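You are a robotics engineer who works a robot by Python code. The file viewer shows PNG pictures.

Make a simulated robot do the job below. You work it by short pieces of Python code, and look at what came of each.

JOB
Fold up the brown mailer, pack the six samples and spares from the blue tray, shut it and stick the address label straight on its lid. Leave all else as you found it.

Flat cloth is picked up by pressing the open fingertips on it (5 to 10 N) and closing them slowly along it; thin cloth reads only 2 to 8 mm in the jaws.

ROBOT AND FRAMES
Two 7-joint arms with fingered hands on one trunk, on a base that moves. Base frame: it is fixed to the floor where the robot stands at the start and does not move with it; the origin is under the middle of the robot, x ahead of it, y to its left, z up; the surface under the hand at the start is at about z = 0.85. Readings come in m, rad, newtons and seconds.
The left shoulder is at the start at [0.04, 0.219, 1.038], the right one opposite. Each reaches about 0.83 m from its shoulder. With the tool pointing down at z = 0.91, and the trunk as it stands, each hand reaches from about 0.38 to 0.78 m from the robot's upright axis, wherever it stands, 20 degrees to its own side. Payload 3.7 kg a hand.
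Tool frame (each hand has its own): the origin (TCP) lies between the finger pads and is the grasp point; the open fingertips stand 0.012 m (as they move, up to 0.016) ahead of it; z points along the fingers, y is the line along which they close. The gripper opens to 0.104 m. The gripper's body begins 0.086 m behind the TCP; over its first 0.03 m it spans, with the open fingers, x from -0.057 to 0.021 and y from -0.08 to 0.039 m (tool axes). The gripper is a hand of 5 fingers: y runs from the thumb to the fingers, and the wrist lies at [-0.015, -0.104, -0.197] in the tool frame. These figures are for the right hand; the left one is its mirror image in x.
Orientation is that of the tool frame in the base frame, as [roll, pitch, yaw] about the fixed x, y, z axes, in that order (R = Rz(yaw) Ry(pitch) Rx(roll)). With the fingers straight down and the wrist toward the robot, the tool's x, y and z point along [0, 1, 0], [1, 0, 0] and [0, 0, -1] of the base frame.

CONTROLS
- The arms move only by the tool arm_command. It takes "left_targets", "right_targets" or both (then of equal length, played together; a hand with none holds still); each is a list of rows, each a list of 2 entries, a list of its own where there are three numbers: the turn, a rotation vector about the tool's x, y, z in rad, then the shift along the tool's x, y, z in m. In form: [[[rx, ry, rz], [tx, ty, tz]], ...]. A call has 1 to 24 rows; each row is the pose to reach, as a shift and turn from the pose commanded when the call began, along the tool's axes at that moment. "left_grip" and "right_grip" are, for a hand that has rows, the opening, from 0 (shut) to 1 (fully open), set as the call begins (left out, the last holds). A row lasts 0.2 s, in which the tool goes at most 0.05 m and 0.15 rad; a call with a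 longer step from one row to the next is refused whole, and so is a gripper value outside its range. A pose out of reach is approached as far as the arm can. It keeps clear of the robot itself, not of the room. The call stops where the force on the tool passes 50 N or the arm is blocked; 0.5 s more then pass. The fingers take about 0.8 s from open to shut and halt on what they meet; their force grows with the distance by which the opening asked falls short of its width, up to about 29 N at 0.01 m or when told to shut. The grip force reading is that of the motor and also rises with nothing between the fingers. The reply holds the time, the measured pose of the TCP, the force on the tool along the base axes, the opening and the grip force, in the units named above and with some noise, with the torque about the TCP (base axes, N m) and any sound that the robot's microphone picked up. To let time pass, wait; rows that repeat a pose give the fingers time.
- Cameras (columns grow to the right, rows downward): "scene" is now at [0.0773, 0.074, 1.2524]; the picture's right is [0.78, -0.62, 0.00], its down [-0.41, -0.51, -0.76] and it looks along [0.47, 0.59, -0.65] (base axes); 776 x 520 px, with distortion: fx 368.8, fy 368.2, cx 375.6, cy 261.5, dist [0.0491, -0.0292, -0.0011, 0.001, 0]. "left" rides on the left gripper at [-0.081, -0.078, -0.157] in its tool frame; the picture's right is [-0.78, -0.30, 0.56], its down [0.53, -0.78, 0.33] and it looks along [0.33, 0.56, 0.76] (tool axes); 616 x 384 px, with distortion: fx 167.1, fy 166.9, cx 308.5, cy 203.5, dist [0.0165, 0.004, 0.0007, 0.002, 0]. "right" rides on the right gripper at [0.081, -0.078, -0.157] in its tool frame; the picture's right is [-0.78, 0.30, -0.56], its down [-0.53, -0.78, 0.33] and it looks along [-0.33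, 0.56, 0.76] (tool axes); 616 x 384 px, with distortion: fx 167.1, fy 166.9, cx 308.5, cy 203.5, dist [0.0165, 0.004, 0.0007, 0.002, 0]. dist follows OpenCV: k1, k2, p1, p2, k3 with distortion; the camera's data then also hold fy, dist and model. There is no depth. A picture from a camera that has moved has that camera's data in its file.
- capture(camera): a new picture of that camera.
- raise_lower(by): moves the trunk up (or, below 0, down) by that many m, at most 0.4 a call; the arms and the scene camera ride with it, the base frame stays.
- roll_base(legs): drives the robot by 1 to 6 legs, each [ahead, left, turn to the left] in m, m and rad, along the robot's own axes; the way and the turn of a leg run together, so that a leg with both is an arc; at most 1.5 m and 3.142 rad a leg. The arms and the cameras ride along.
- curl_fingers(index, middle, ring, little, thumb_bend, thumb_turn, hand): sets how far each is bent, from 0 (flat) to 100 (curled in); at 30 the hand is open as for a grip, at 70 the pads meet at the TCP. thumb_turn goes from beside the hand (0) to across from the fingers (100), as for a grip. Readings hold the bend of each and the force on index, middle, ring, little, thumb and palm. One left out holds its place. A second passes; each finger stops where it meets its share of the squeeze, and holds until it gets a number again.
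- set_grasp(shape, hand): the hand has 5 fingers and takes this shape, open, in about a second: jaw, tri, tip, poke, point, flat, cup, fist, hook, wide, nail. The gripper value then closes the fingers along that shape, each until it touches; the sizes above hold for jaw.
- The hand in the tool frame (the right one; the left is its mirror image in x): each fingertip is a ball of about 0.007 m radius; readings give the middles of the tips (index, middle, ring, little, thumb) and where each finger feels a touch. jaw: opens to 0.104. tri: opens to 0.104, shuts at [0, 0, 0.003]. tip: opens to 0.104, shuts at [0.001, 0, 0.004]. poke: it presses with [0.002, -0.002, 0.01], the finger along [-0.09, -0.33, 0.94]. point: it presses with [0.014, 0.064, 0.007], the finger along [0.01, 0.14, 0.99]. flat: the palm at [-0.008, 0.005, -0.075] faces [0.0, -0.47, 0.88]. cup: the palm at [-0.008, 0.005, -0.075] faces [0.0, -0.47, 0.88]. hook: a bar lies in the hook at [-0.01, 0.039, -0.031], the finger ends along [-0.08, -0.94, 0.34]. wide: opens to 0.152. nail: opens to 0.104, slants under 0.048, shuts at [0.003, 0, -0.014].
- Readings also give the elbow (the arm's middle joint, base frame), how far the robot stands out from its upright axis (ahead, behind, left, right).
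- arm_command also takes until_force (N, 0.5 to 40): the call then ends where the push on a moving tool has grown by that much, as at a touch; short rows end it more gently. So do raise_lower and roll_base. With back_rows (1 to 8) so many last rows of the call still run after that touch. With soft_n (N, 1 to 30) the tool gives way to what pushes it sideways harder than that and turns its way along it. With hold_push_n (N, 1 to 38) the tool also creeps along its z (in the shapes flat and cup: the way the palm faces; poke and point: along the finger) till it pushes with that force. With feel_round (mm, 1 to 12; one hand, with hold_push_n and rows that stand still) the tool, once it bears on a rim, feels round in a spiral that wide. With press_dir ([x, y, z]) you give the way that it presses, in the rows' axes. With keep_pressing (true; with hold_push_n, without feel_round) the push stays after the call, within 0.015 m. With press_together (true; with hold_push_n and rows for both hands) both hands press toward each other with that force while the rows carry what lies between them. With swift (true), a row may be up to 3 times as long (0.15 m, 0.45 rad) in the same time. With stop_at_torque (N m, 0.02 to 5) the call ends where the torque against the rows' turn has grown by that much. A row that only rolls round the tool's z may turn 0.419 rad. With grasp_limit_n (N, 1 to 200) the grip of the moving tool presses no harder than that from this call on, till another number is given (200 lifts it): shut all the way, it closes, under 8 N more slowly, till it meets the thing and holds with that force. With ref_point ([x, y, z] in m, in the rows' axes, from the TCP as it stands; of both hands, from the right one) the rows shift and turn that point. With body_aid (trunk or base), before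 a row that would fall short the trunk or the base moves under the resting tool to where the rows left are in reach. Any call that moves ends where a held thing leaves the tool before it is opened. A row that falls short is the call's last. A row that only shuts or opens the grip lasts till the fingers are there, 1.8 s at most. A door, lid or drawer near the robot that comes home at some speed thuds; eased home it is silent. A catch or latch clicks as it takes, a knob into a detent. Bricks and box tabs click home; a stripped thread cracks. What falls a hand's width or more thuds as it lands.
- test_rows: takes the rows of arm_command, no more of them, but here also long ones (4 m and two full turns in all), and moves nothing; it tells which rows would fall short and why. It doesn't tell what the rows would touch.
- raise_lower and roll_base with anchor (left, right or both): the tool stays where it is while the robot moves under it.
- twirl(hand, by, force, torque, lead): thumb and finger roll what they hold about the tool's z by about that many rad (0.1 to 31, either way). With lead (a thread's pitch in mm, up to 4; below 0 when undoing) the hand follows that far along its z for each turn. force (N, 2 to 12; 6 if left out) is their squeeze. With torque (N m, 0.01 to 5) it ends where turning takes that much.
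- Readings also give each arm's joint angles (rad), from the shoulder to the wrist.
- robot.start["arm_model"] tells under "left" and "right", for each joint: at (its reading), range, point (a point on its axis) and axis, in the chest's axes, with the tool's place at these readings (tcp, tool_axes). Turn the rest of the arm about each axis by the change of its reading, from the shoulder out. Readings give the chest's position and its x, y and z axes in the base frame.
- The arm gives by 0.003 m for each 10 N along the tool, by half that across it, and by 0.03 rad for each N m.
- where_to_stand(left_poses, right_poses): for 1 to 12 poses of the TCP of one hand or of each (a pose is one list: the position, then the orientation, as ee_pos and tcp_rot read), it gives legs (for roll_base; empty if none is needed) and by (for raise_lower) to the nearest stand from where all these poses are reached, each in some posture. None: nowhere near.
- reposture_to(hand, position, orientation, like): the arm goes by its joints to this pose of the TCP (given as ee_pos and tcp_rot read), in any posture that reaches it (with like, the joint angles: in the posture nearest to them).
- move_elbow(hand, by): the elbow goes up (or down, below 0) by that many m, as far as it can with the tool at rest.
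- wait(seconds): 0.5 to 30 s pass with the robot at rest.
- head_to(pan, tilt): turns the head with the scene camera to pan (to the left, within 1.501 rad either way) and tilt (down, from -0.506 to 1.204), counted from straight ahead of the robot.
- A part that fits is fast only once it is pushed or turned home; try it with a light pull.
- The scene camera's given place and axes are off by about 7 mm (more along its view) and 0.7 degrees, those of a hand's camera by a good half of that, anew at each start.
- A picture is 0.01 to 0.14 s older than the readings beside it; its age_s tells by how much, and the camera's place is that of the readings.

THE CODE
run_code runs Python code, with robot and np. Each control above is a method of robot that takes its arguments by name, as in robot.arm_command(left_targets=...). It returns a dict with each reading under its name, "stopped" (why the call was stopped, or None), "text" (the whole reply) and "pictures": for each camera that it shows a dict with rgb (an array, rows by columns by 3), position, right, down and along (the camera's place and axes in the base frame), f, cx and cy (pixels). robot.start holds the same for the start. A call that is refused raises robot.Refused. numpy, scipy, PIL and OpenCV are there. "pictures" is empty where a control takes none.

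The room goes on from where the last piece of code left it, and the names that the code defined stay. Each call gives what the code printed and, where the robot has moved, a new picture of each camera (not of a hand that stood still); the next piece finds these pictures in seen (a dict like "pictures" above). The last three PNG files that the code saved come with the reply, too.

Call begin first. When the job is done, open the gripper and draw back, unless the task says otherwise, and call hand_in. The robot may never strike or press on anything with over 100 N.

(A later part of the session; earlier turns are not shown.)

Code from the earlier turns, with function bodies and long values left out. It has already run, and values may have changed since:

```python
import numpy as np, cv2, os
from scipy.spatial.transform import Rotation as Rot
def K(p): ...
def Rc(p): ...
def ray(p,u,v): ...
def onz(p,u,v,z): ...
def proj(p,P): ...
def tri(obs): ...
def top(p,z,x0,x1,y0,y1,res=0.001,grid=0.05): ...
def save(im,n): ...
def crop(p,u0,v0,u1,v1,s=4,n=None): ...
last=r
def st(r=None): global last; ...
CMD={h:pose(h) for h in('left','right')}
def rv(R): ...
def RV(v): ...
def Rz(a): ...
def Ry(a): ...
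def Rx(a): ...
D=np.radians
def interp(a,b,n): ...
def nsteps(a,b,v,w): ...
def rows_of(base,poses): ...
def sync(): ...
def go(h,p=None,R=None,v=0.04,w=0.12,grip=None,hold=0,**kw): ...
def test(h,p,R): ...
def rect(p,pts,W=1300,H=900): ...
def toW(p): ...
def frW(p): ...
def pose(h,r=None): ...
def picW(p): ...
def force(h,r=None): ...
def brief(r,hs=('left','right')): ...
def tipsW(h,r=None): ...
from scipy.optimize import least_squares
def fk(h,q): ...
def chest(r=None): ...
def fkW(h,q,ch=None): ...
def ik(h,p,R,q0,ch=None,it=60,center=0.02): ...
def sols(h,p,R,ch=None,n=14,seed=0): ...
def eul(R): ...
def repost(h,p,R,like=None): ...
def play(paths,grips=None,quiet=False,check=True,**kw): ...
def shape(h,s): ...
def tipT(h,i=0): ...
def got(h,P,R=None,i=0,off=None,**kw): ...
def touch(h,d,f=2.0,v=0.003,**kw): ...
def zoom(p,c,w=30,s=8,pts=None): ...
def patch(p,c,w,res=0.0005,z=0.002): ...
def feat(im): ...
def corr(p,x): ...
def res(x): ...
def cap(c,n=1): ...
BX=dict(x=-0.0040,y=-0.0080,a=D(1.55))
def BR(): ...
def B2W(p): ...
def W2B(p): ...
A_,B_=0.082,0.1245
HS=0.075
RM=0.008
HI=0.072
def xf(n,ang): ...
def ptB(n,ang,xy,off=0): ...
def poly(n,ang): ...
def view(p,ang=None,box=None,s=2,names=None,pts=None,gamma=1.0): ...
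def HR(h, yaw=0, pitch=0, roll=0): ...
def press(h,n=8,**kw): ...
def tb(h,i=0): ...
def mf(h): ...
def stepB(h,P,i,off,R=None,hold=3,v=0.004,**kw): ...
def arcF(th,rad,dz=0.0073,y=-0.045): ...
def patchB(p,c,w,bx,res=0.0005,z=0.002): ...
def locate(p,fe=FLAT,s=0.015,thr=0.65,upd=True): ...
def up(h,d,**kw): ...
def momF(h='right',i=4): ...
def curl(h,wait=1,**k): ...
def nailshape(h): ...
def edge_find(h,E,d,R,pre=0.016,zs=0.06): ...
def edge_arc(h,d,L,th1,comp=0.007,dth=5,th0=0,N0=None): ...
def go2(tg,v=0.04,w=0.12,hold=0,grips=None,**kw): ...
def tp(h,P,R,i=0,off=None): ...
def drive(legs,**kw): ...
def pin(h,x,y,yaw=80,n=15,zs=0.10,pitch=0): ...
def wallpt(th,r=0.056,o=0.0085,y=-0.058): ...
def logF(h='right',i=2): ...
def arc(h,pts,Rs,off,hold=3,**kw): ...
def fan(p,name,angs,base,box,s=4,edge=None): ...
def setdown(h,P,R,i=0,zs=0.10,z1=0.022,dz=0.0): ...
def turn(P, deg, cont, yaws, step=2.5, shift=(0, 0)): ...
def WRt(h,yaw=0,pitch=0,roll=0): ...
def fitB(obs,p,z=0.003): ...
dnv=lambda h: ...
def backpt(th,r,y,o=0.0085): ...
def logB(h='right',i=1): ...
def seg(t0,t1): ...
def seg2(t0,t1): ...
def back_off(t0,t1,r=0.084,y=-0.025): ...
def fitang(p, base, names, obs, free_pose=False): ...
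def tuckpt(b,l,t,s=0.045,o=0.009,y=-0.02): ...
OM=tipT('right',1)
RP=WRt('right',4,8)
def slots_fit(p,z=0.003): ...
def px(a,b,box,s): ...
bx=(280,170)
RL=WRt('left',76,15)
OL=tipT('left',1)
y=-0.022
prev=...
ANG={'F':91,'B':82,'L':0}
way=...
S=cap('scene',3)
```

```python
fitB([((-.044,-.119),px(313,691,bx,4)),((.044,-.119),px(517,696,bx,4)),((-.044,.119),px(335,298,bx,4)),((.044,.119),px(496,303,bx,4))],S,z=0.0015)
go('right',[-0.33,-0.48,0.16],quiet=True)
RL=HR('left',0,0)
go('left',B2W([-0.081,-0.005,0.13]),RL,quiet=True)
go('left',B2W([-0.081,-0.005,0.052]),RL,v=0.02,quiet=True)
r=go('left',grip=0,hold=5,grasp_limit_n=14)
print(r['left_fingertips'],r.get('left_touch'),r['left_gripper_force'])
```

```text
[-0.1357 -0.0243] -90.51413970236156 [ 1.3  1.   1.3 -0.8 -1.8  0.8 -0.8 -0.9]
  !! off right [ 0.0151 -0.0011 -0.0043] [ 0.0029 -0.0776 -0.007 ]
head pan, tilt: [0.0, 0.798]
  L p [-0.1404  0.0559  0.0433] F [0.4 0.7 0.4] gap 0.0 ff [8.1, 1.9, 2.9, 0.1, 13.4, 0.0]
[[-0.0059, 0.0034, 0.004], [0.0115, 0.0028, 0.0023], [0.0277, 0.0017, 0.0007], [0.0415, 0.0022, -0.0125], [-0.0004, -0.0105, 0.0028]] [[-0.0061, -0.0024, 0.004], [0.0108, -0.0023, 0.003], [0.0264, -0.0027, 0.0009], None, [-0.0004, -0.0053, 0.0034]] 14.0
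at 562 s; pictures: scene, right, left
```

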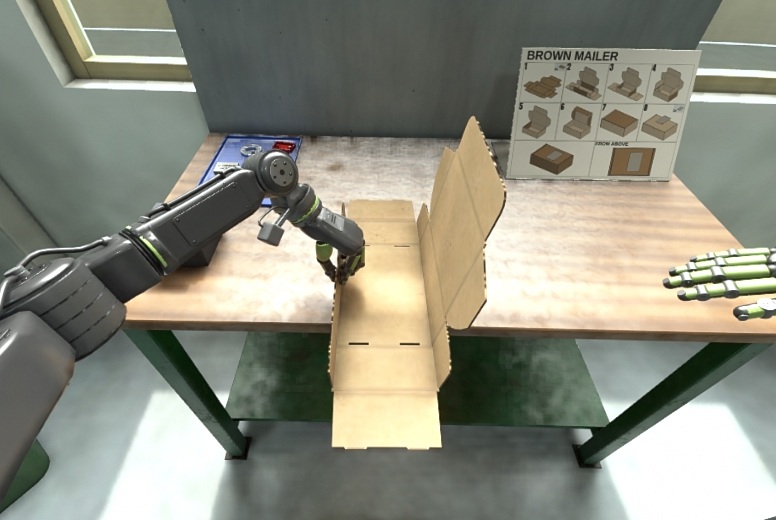

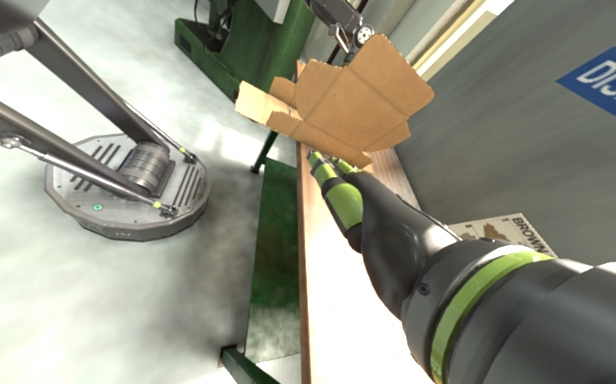

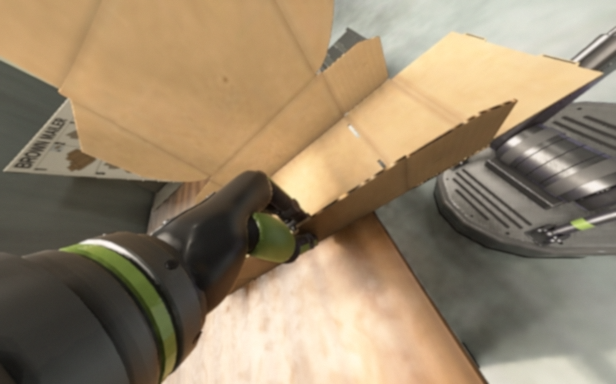

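```python
def resync(*hs):
    ps={h:[] for h in hs}
    for k in range(2):
        r=st(robot.wait(seconds=0.5))
        for h in hs: ps[h].append(pose(h))
    for h in hs:
        p=np.mean([q[0] for q in ps[h]],0); R=Rot.from_matrix([q[1] for q in ps[h]]).mean().as_matrix()
        CMD[h]=(p,R)
def carry(h,x,y,a,n,dz=0):
    c0=np.array([BX['x'],BX['y'],0]); c1=np.array([x,y,0]); da=a-BX['a']; p0,R0_=CMD[h]; ps=[]
    for k in range(1,n+1):
        t=k/n; ps.append((c0+(c1-c0)*t+Rz(da*t)@(p0-c0)+[0,0,dz*t],Rz(da*t)@R0_))
    r=play({h:ps+[ps[-1]]*2}); BX.update(x=x,y=y,a=a); return r
resync('left','right')
carry('left',-0.135,-0.035,D(-45),14)
S=cap('scene',2); save(view(S,ANG,(150,100,600,500),3),'a')
```

```text
L p [-0.1955  0.0173  0.0443] F [-0.2 -0.5 -0.1] gap 0.0 ff [8.8, 1.8, 2.8, 0.1, 13.3, 0.1]
at 566 s; pictures: scene, left, a.png
```

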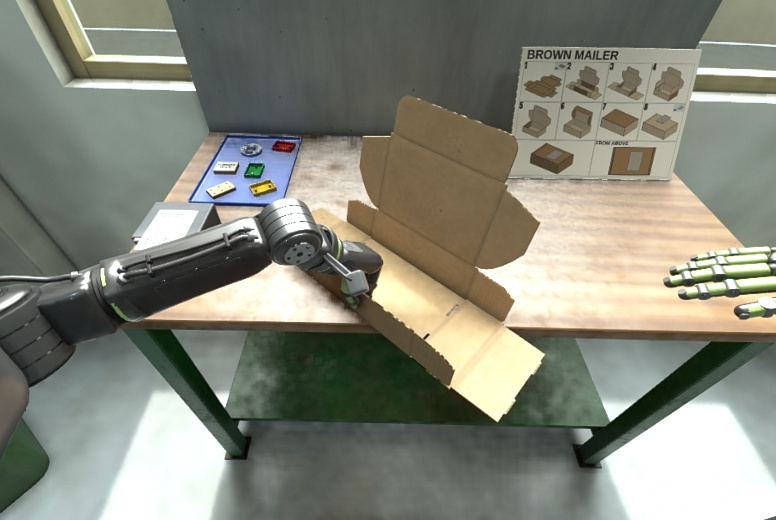

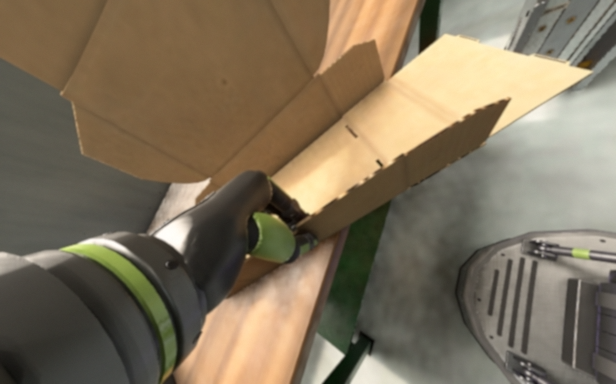

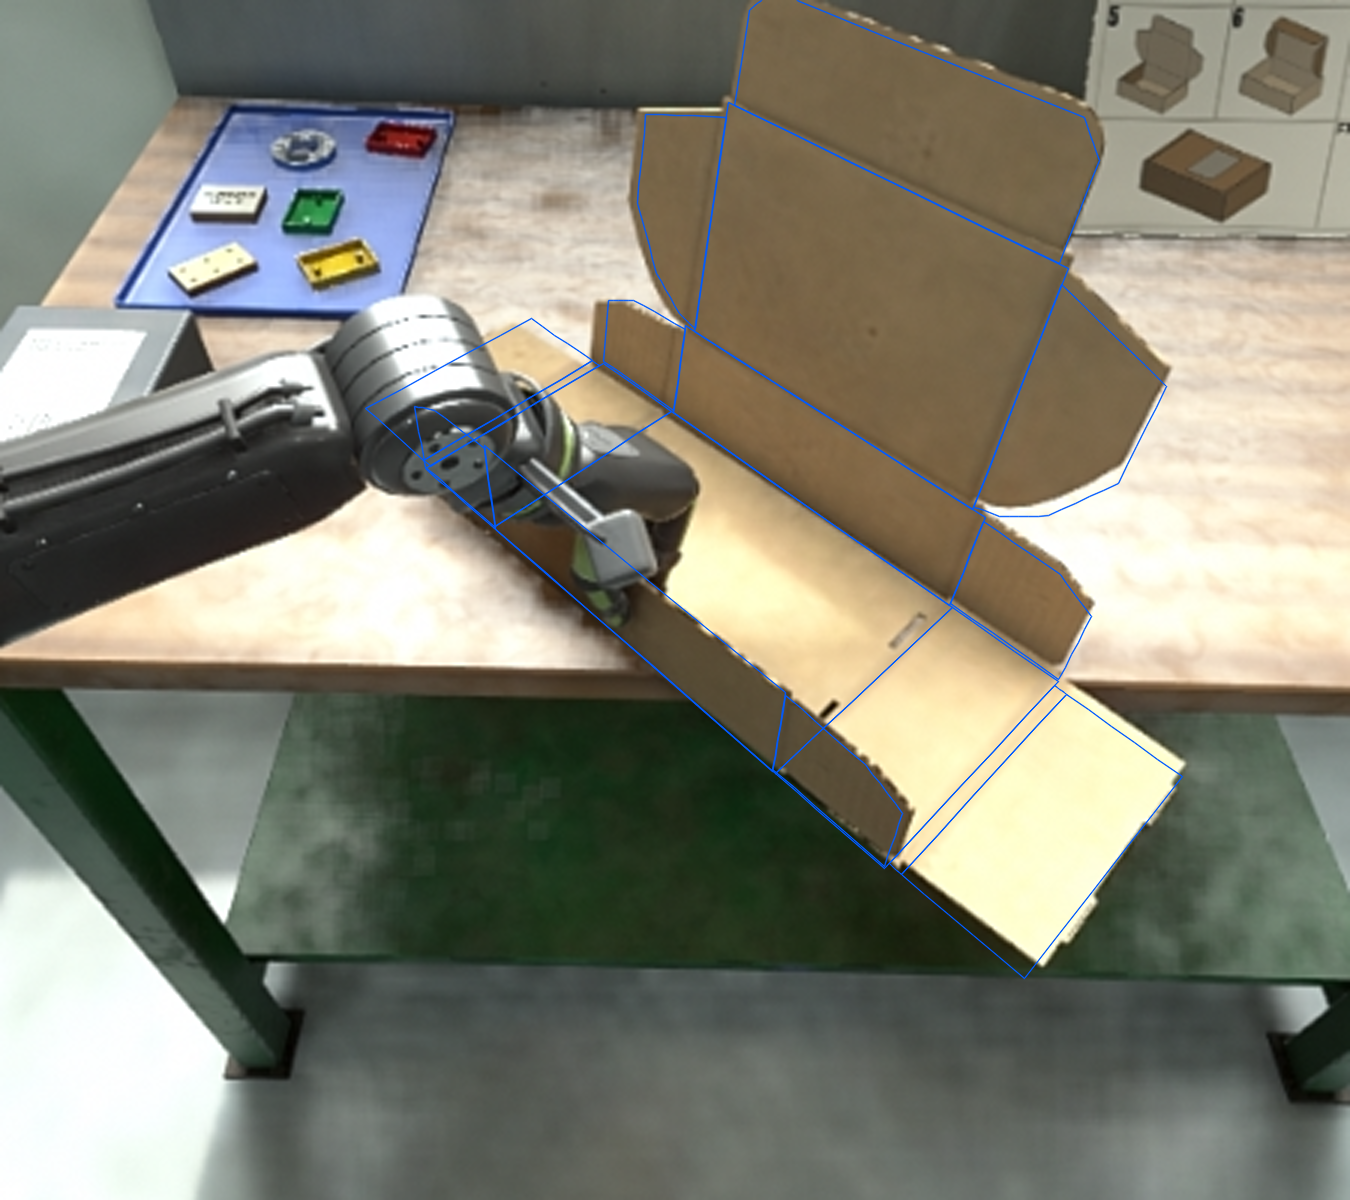

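```python
carry('left',-0.166,-0.04,D(-0.5),15)
go('left',grip=0.5,hold=3,quiet=True)
up('left',0.10,v=0.02)
go('left',[-0.25,0.22,0.20],WRt('left',40,0),quiet=True)
r=st(robot.head_to(pan=-0.05,tilt=0.8))
S=cap('scene',3); save(view(S,ANG,(170,100,600,400),3),'a')
```

```text
L p [-0.2471 -0.046   0.0435] F [ 0.4 -0.2 -0.1] gap 0.0 ff [8.6, 1.9, 3.0, 0.0, 13.6, 0.1]
at 577 s; pictures: scene, left, a.png
```

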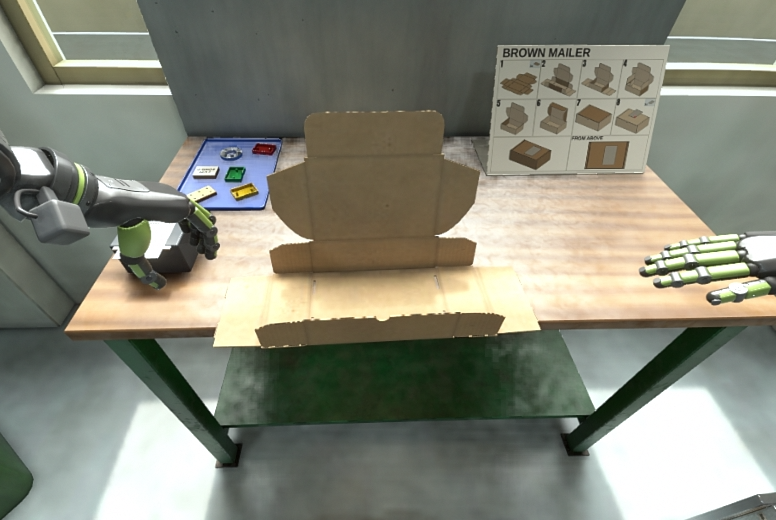

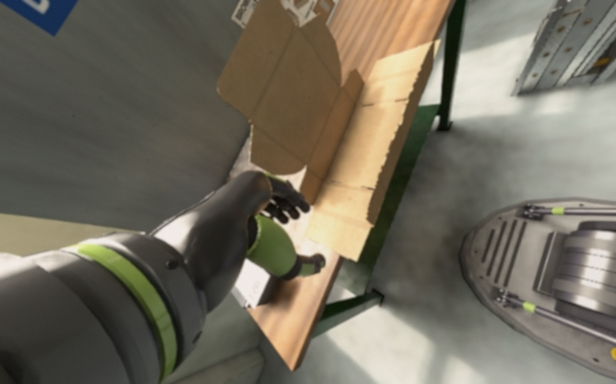

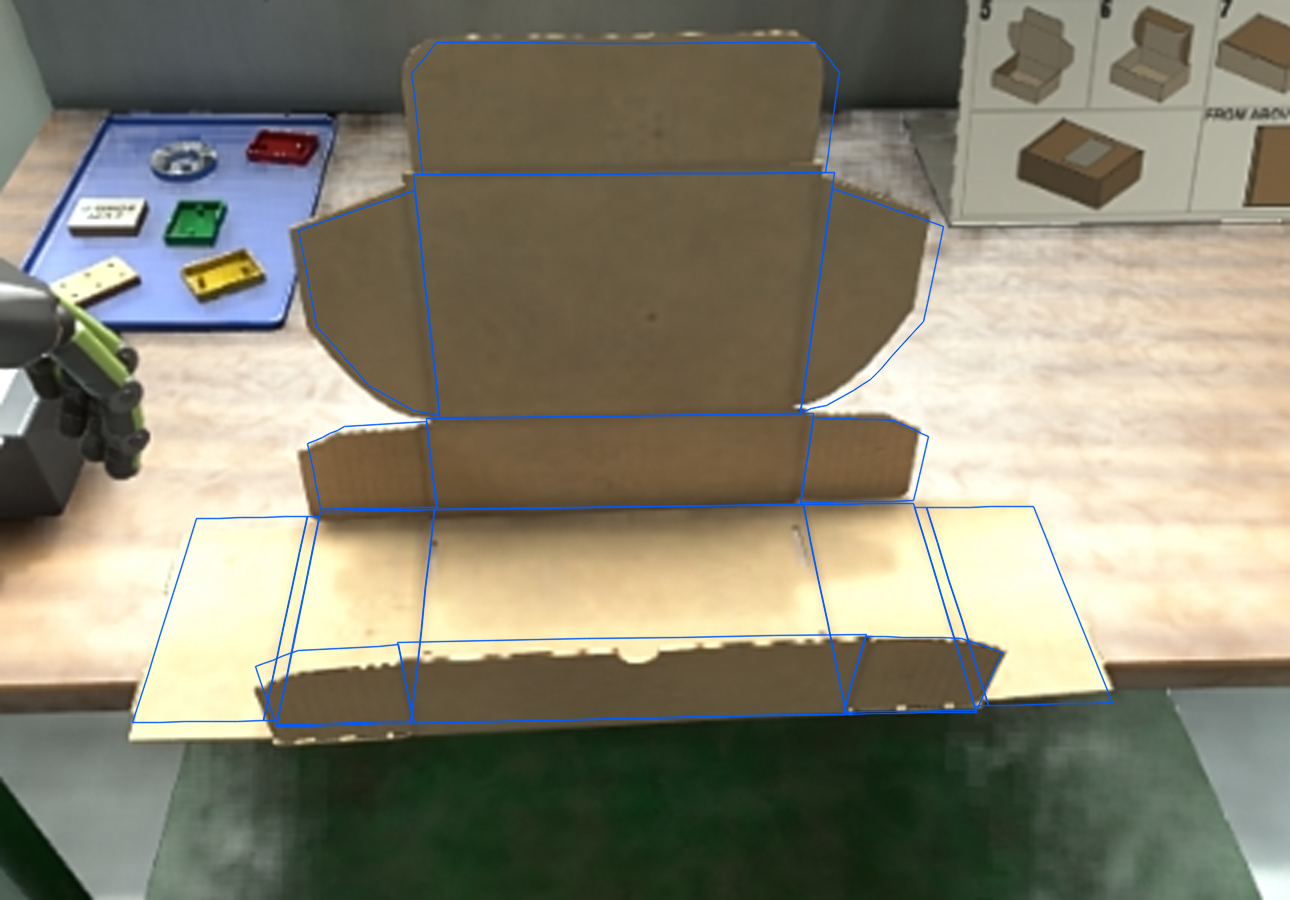

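```python
def fit(obs,names=(),free=True):
    def setx(x):
        if free: BX.update(x=x[0],y=x[1],a=x[2])
        ANG.update(zip(names,x[3:] if free else x))
    def f(x):
        setx(x); return np.concatenate([proj(p,B2W(ptB(n,ANG,xy)))[0]-uv for p,n,xy,uv in obs])
    so=least_squares(f,([BX['x'],BX['y'],BX['a']] if free else [])+[ANG.get(n,0) for n in names],x_scale=([.01,.01,.1] if free else [])+[5]*len(names))
    setx(so.x); print('pose %.4f %.4f %.2f'%(BX['x'],BX['y'],np.degrees(BX['a'])),{n:round(float(ANG[n]),1) for n in names},so.fun.round(1))
bx=(170,100); YI=B_+HS+RM+HI
fit([(S,'Il',(-.077,YI),px(131,739,bx,3)),(S,'Ir',(-.077,-YI),px(1114,689,bx,3)),(S,'Bel',(.084,.199),px(310,516,bx,3)),(S,'Ber',(.084,-.199),px(909,497,bx,3)),
     (S,'base',(.0615,.119),px(434,541,bx,3)),(S,'base',(.0615,-.119),px(795,526,bx,3)),(S,'Fel',(-.14,.199),px(257,688,bx,3)),(S,'Fer',(-.14,-.199),px(1005,653,bx,3)),
     (S,'Wl',(.284,.18),px(291,228,bx,3)),(S,'Wr',(.284,-.18),px(929,215,bx,3))],('F','B'))
save(view(S,ANG,(170,100,600,400),3),'a')
print(last['right_joint angles'],last['left_joint angles'],chest()[0])
```

```text
pose -0.1678 -0.0394 1.39 {'F': 86.0, 'B': 78.8} [ 0.2  0.3 -1.1  0.8  1.4  0.9 -0.8 -0.4  0.5 -0.5  0.1 -0.3 -0.8 -0.1  0.4 -0.2  0.4  0.5 -0.1 -0.3]
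[1.105, 1.497, -1.089, 1.318, 2.29, -1.52, -1.403] [1.271, 1.157, -1.03, 2.08, 1.468, -1.227, 0.197] [-0.6934  0.      0.3477]
at 577 s; pictures: a.png
```

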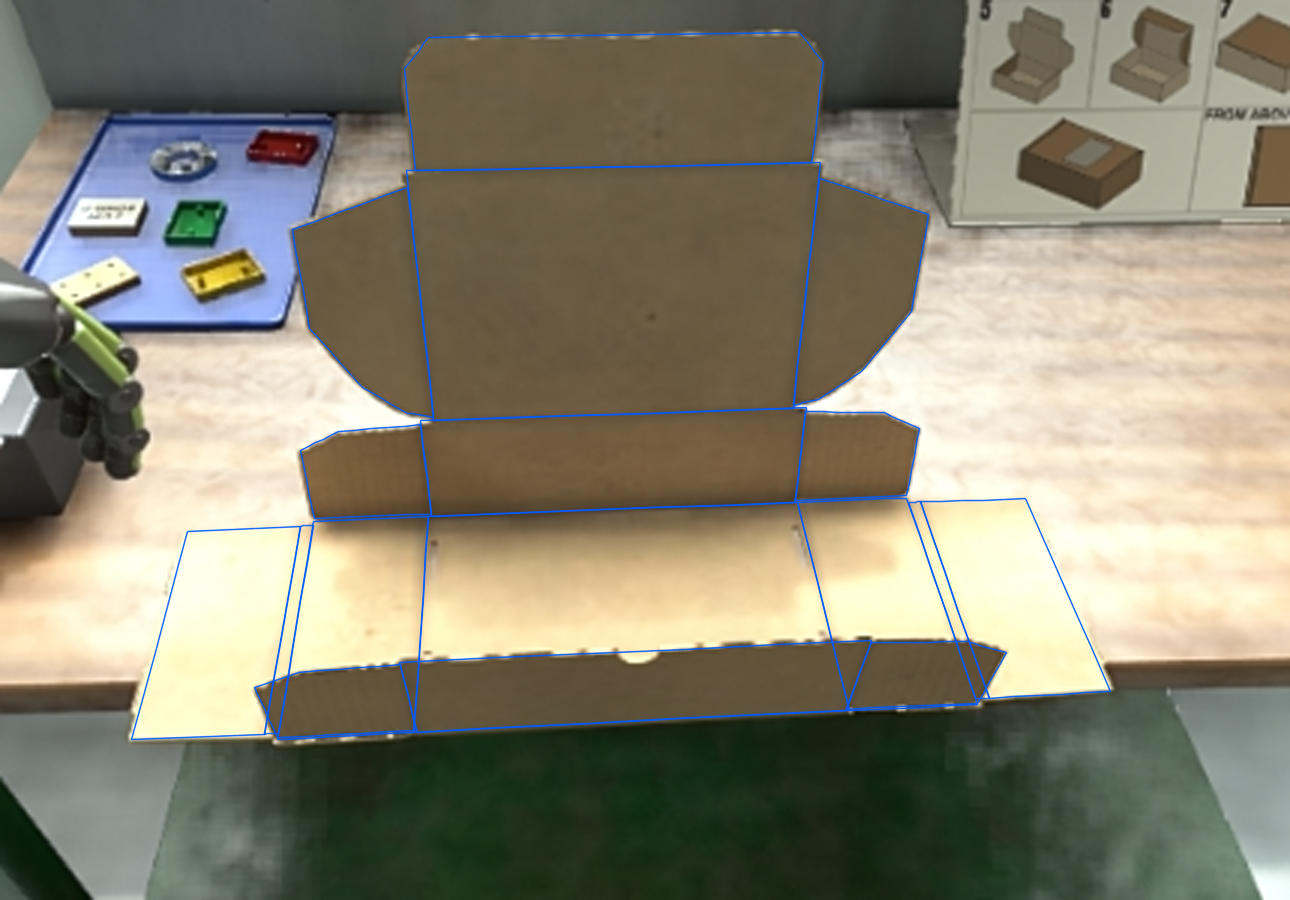

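```python
go('left',grip=0.8,hold=2,quiet=True,grasp_limit_n=200)
resync('left')
pin('left',0.005,0.045,yaw=70,zs=0.13)
shape('right','point'); st(robot.wait(seconds=1)); resync('right')
def earpt(n,phi,r=0.058,hh=0.043,o=0.0085):
    an=dict(ANG); an[n]=phi; s=1 if n[2]=='l' else -1; f=-1 if n[0]=='F' else 1
    return ptB(n,an,(f*(A_+hh),s*(.1225+r)),-o)
def ear_fold(h,n,R,th=118,dwell=3,approach=True,r=0.058):
    off=tipT(h); s=1 if n[2]=='l' else -1
    if approach:
        p=earpt(n,-10,r); got(h,B2W(p+[0,0.05*s,0.02]),R,off=off,quiet=True); resync(h)
        got(h,B2W(p),R,off=off,v=0.02,quiet=True)
    arc(h,[earpt(n,t,r) for t in np.r_[np.arange(0,th,8),th]],R,off); print(n,tb(h),mf(h).round(1),last[h+'_finger forces'])
    st(robot.wait(seconds=dwell)); print(mf(h).round(1))
    S=cap('scene',2); an=dict(ANG); an[n]=th; save(view(S,an,(200,170,580,400),3),'a')
    arc(h,[earpt(n,t,r) for t in np.arange(th-10,55,-10)],R,off,hold=0)
    go(h,CMD[h][0]+BR()@[0,0.05*s,0.02],quiet=True)
RE=HR('right',62,25)
got('right',B2W([-0.12,-0.33,0.12]),RE,quiet=True)
ear_fold('right','Fer',RE)
ANG['Fer']=90
S=cap('scene',2); save(view(S,ANG,(200,170,580,400),3),'b')
```

```text
L p [-0.1596  0.0067  0.014 ] F [-2.   3.8 15.8] gap 0.0841 ff [0.0, 12.6, 0.1, 0.0, 3.6, 0.0]
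Fer [-0.0272 -0.1022  0.0495] [ 0.1 -0.9  0.1] [0.7, 0.1, 0.0, 0.1, 0.0, 0.1]
[ 0.3 -0.6  0.1]
at 603 s; pictures: scene, right, left, a.png, b.png
```

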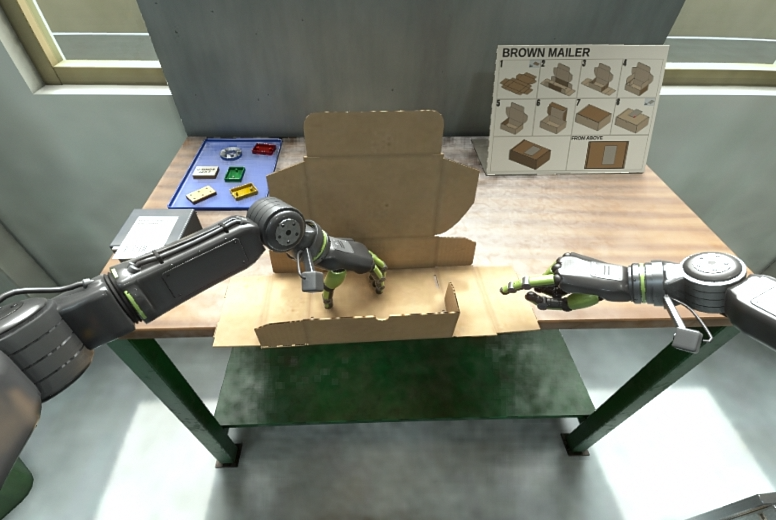

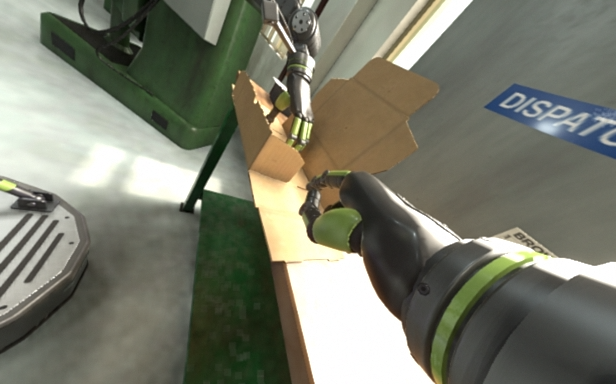

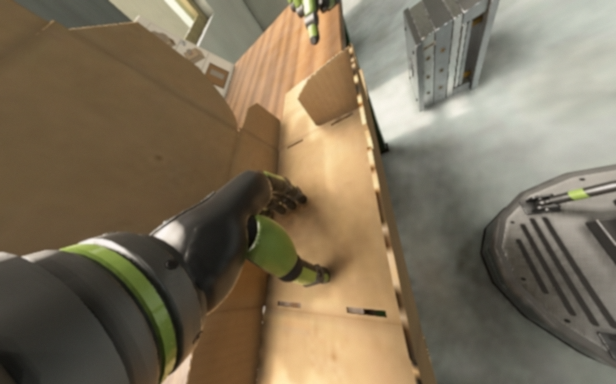

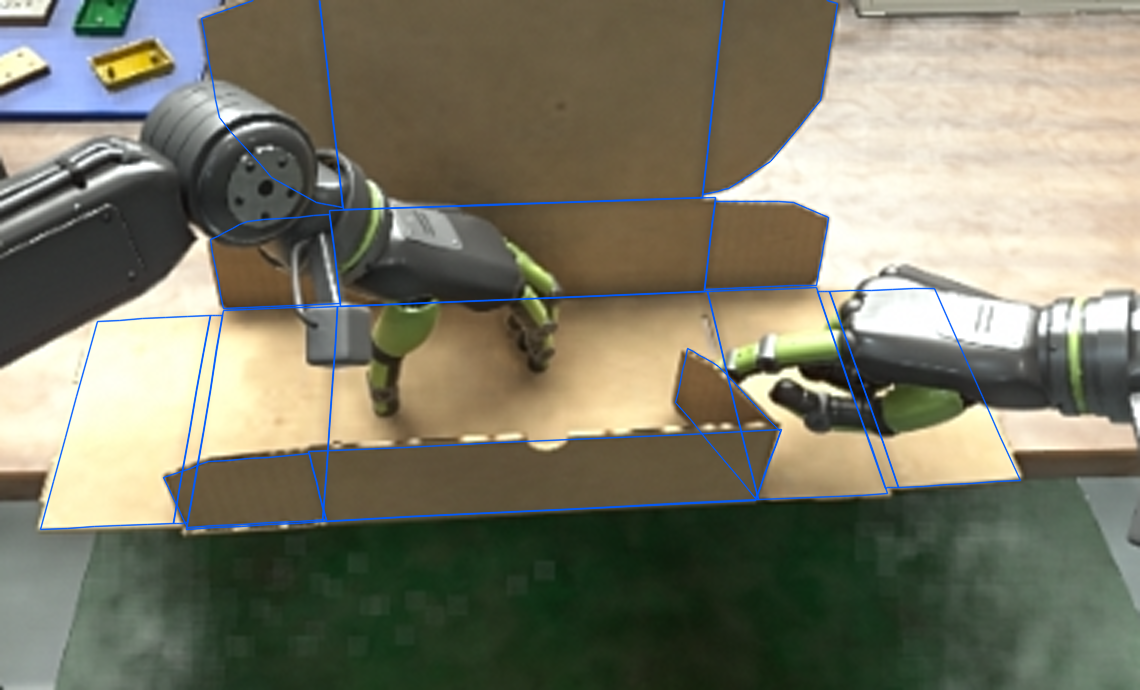

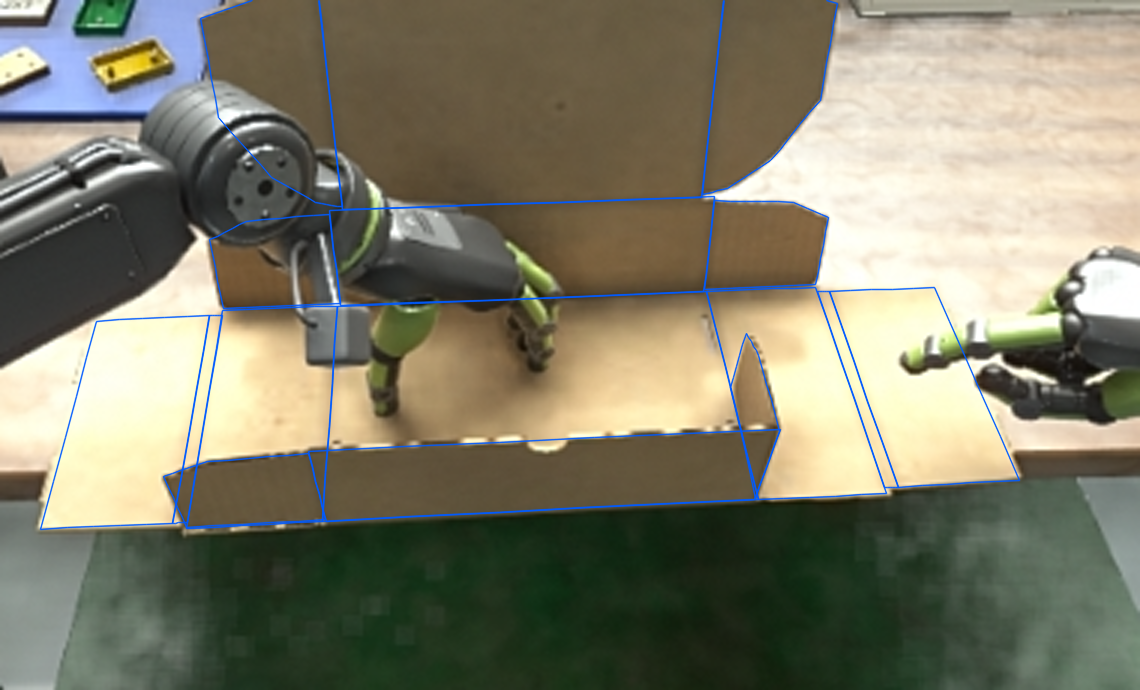

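```python
ANG['Fer']=89
RE=HR('right',76,25)
got('right',B2W([0.02,-0.30,0.08]),RE,quiet=True)
got('right',B2W([0.11,-0.27,0.065]),RE,quiet=True)
ear_fold('right','Ber',RE,th=119)
ANG['Ber']=90
S=cap('scene',2); save(view(S,ANG,(200,100,580,400),3),'b')
```

```text
Traceback (most recent call last):
  File "code68", line 4, in <module>
    got('right',B2W([0.02,-0.30,0.08]),RE,quiet=True)
    ~~~^^^^^^^^^^^^^^^^^^^^^^^^^^^^^^^^^^^^^^^^^^^^^^
  File "code13", line 7, in got
    return go(h,np.array(P,float)-R@off,R,**kw)
  File "code4", line 42, in go
    return play({h:ps},{h:grip} if grip is not None else None,**kw)
  File "code12", line 14, in play
    if 'fall short' in t: raise RuntimeError(t)
                          ^^^^^^^^^^^^^^^^^^^^^
RuntimeError: right hand would fall short: row 3 (row 3: the arm is stretched; short by 0.012 m and 0.017 rad; the last pose is in reach with the trunk moved by -0.1 m; with body_aid the robot looks for a place from which the rows are in reach)
right fingertips at the last pose, as now bent (base frame): [[0.477, -0.021, 0.933], [0.515, -0.102, 0.956], [0.531, -0.105, 0.959], [0.543, -0.105, 0.964], [0.479, -0.061, 0.944]]
at 603 s; pictures: scene
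```

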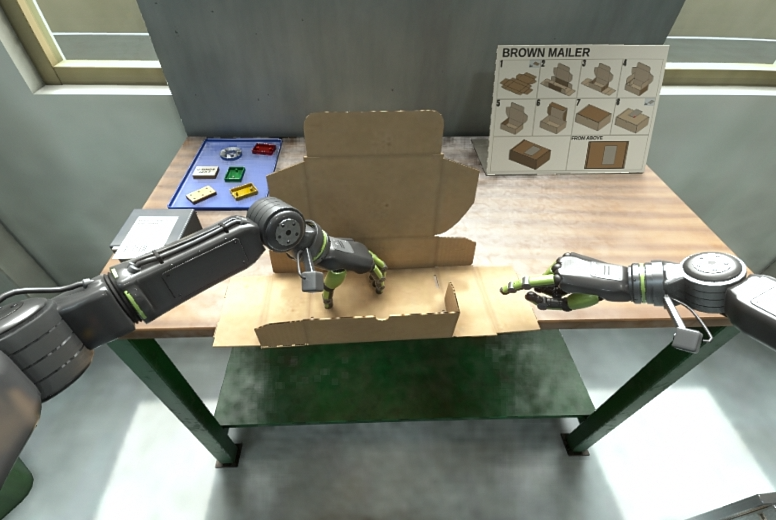

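```python
up('left',0.02,v=0.005)
drive([[0.09,-0.04,0]],anchor='both')
brief(last); print(last['left_joint angles'],last['right_joint angles'])
r=st(robot.head_to(pan=0,tilt=0.88))
S=cap('scene',2); save(view(S,ANG,(150,100,620,420),3),'b')
```

```text
[-0.0694, 0.0743, 0.385] None [-0.604  -0.0405  0.3476]
  L p [-0.1614  0.0072  0.0158] F [ 0.2 -0.2 -0.6] gap 0.0838 ff [0.1, 0.0, 0.1, 0.0, 0.1, 0.0]
  R p [-0.2137 -0.3075  0.0422] F [ 0.1  0.3 -0.5] gap 0.096 ff [0.0, 0.1, 0.1, 0.0, 0.0, 0.1]
[0.997, 0.667, -1.264, 1.824, 1.208, -0.97, -0.14] [0.667, 1.456, -1.169, 1.883, 2.648, -0.572, -1.642]
at 608 s; pictures: scene, b.png
```

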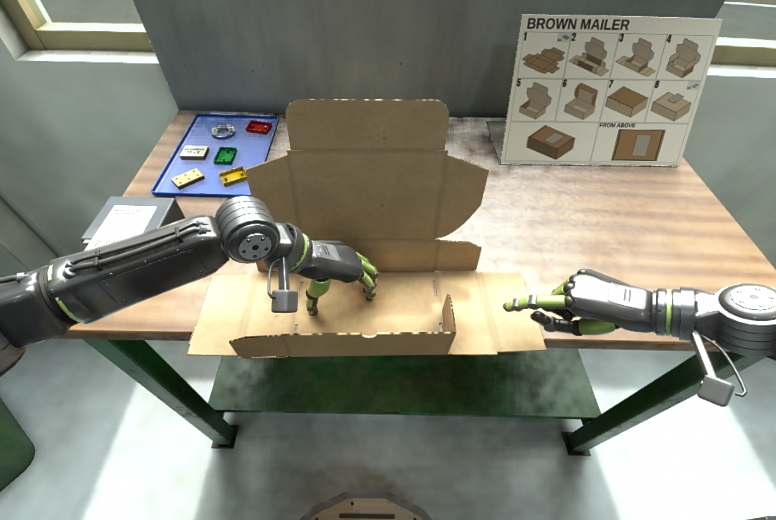

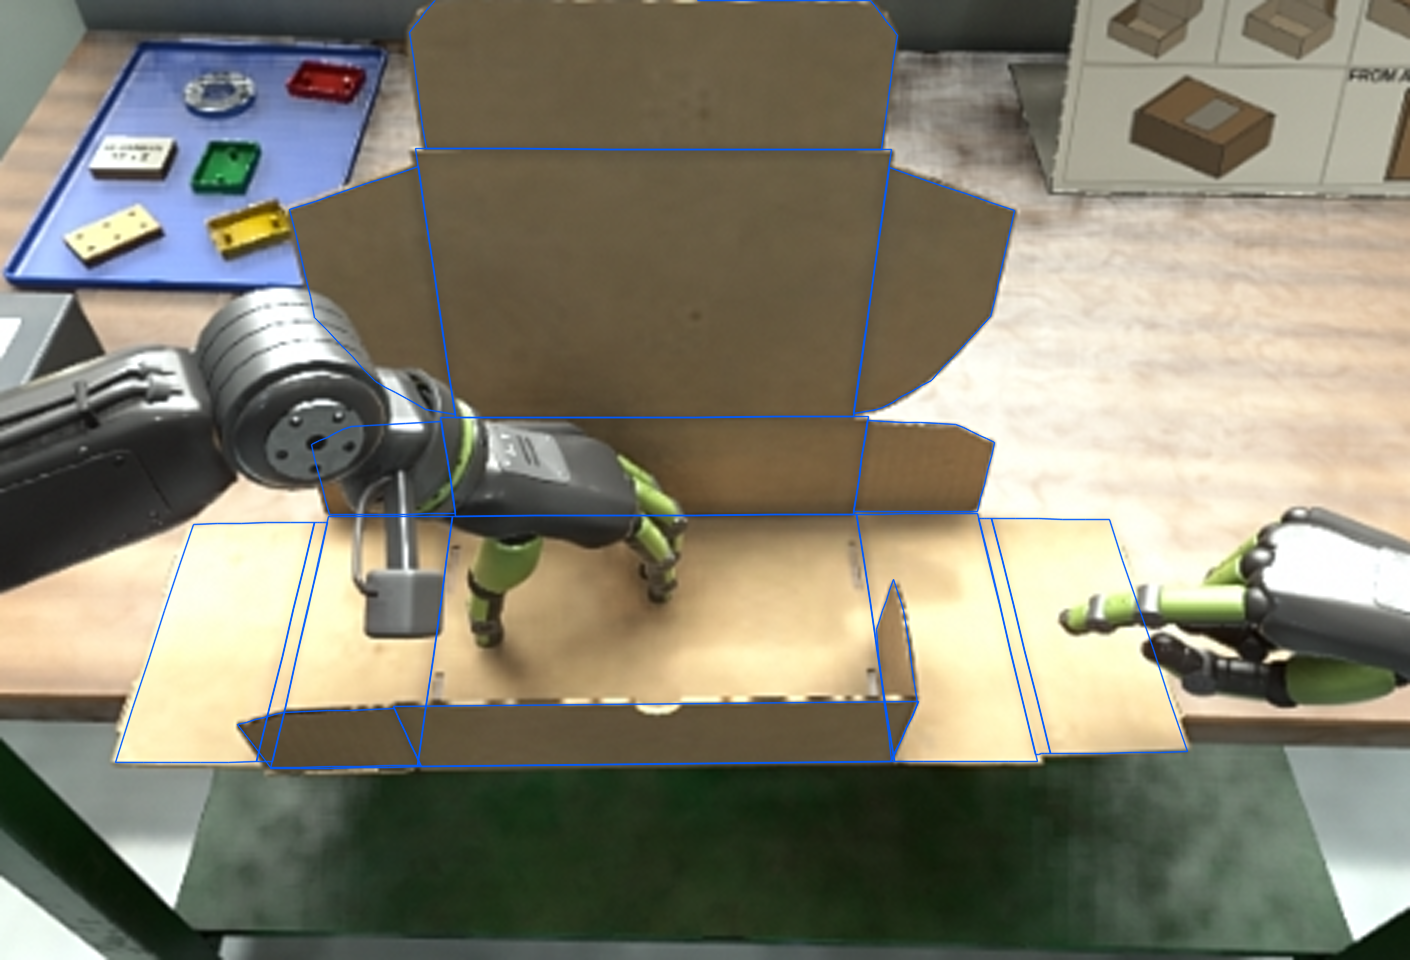

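```python
press('left',15,press_dir=[0,0,1])
resync('right')
got('right',B2W([0.02,-0.30,0.08]),RE,quiet=True)
got('right',B2W([0.11,-0.27,0.065]),RE,quiet=True)
ear_fold('right','Ber',RE,th=119)
ANG['Ber']=90
S=cap('scene',2); save(view(S,ANG,(200,100,580,400),3),'b')
```

```text
L p [-0.1601  0.0063  0.0155] F [-0.9  1.8 16.5] gap 0.085 ff [0.0, 10.8, 0.0, 0.0, 5.6, 0.0]
Ber [ 0.0369 -0.1017  0.0538] [-0.2 -0.5  0.2] [0.8, 0.0, 0.0, 0.1, 0.1, 0.1]
[-0.2 -0.6  0.1]
at 627 s; pictures: scene, right, a.png, b.png
```

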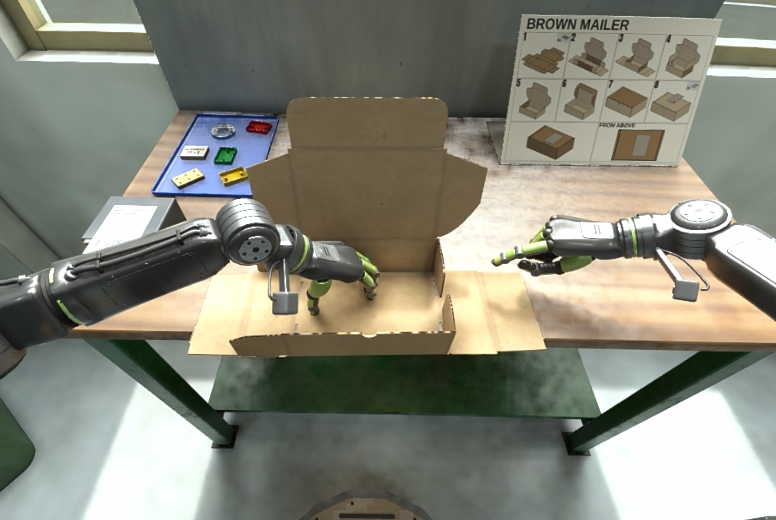

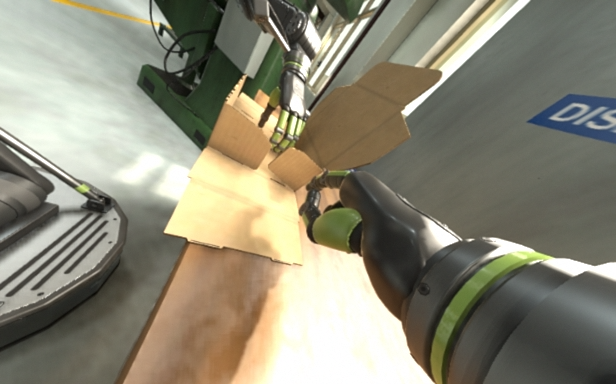

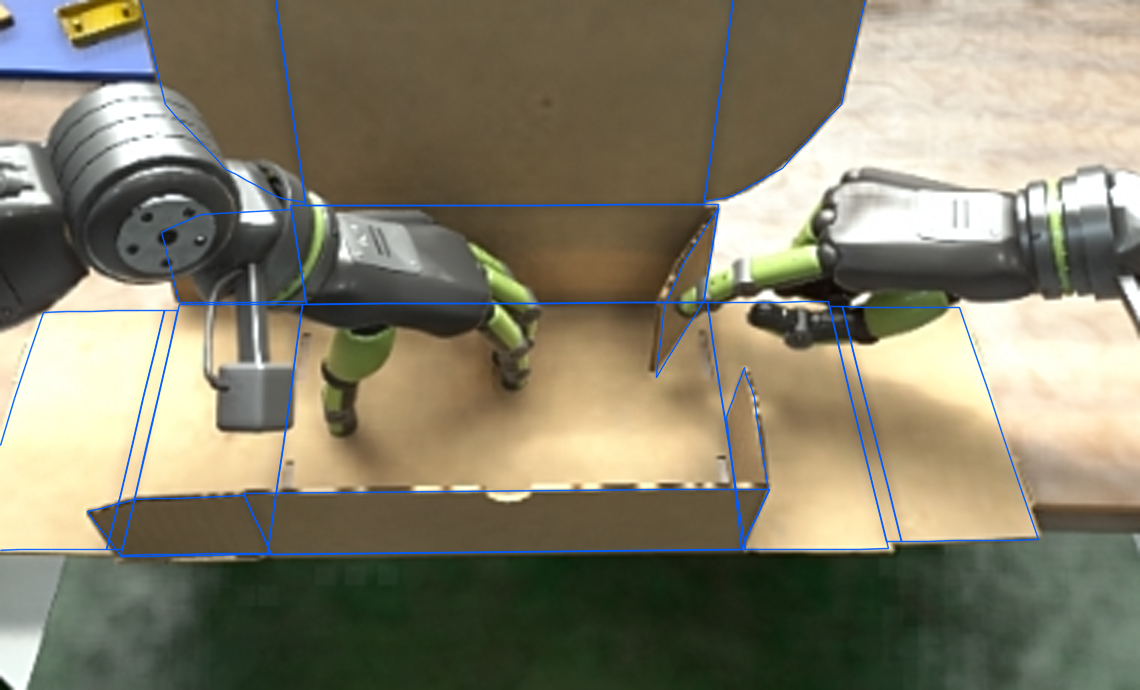

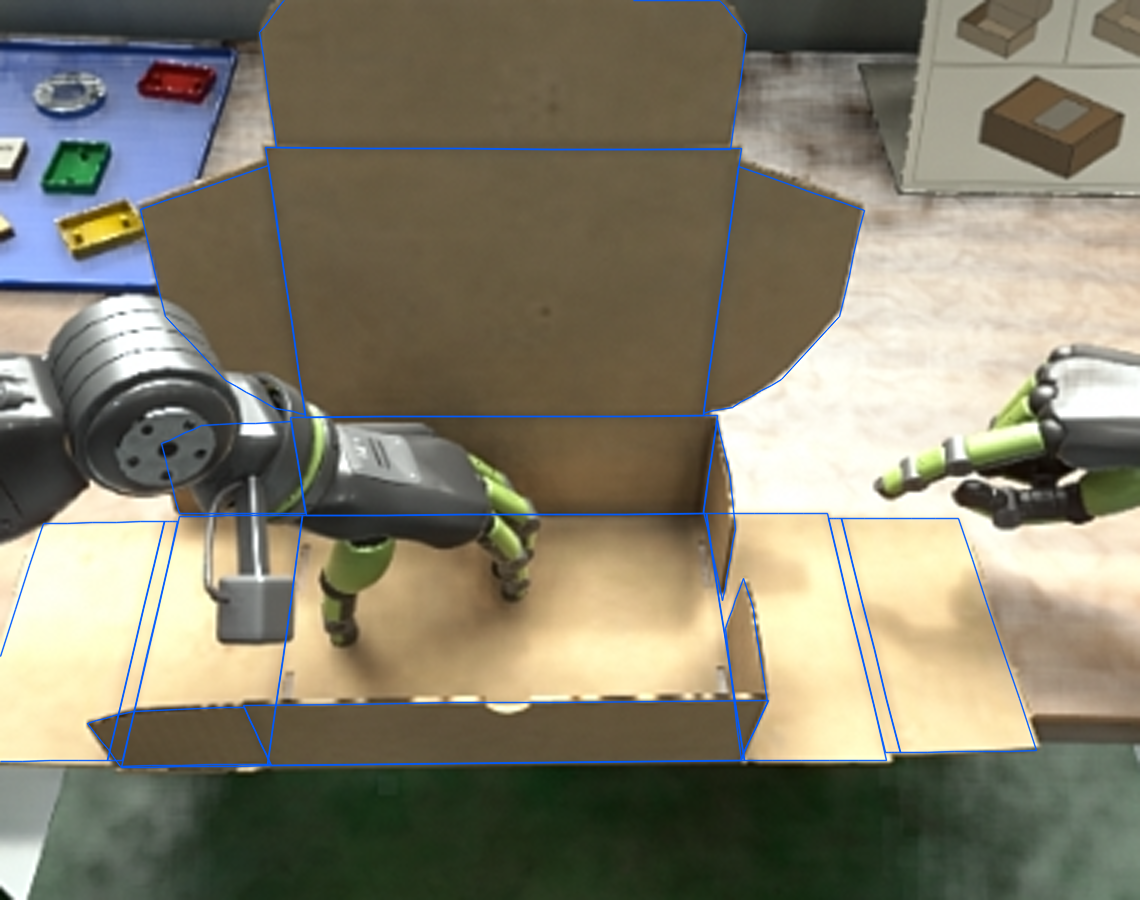

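```python
off=tipT('right')
got('right',B2W([0.13,-0.25,0.15]),RE,quiet=True); resync('right')
got('right',B2W([0.135,-0.166,0.15]),RE,quiet=True,v=0.02)
got('right',B2W([0.082,-0.164,0.152]),RE,quiet=True,v=0.005,hold=3); print(mf('right').round(1),tb('right'))
st(robot.wait(seconds=5)); print(mf('right').round(1))
S=cap('scene',2); save(view(S,dict(ANG,B=90),(200,60,580,400),3),'a')
got('right',B2W([0.135,-0.166,0.15]),RE,quiet=True,v=0.003)
got('right',B2W([0.13,-0.26,0.15]),RE,quiet=True)
S=cap('scene',2); save(view(S,dict(ANG,B=84),(200,60,580,400),3),'b')
```

```text
[ 0.6  0.1 -0.1] [ 0.0846 -0.1606  0.1514]
[0.3 0.1 0.1]
at 644 s; pictures: scene, right, a.png, b.png
```

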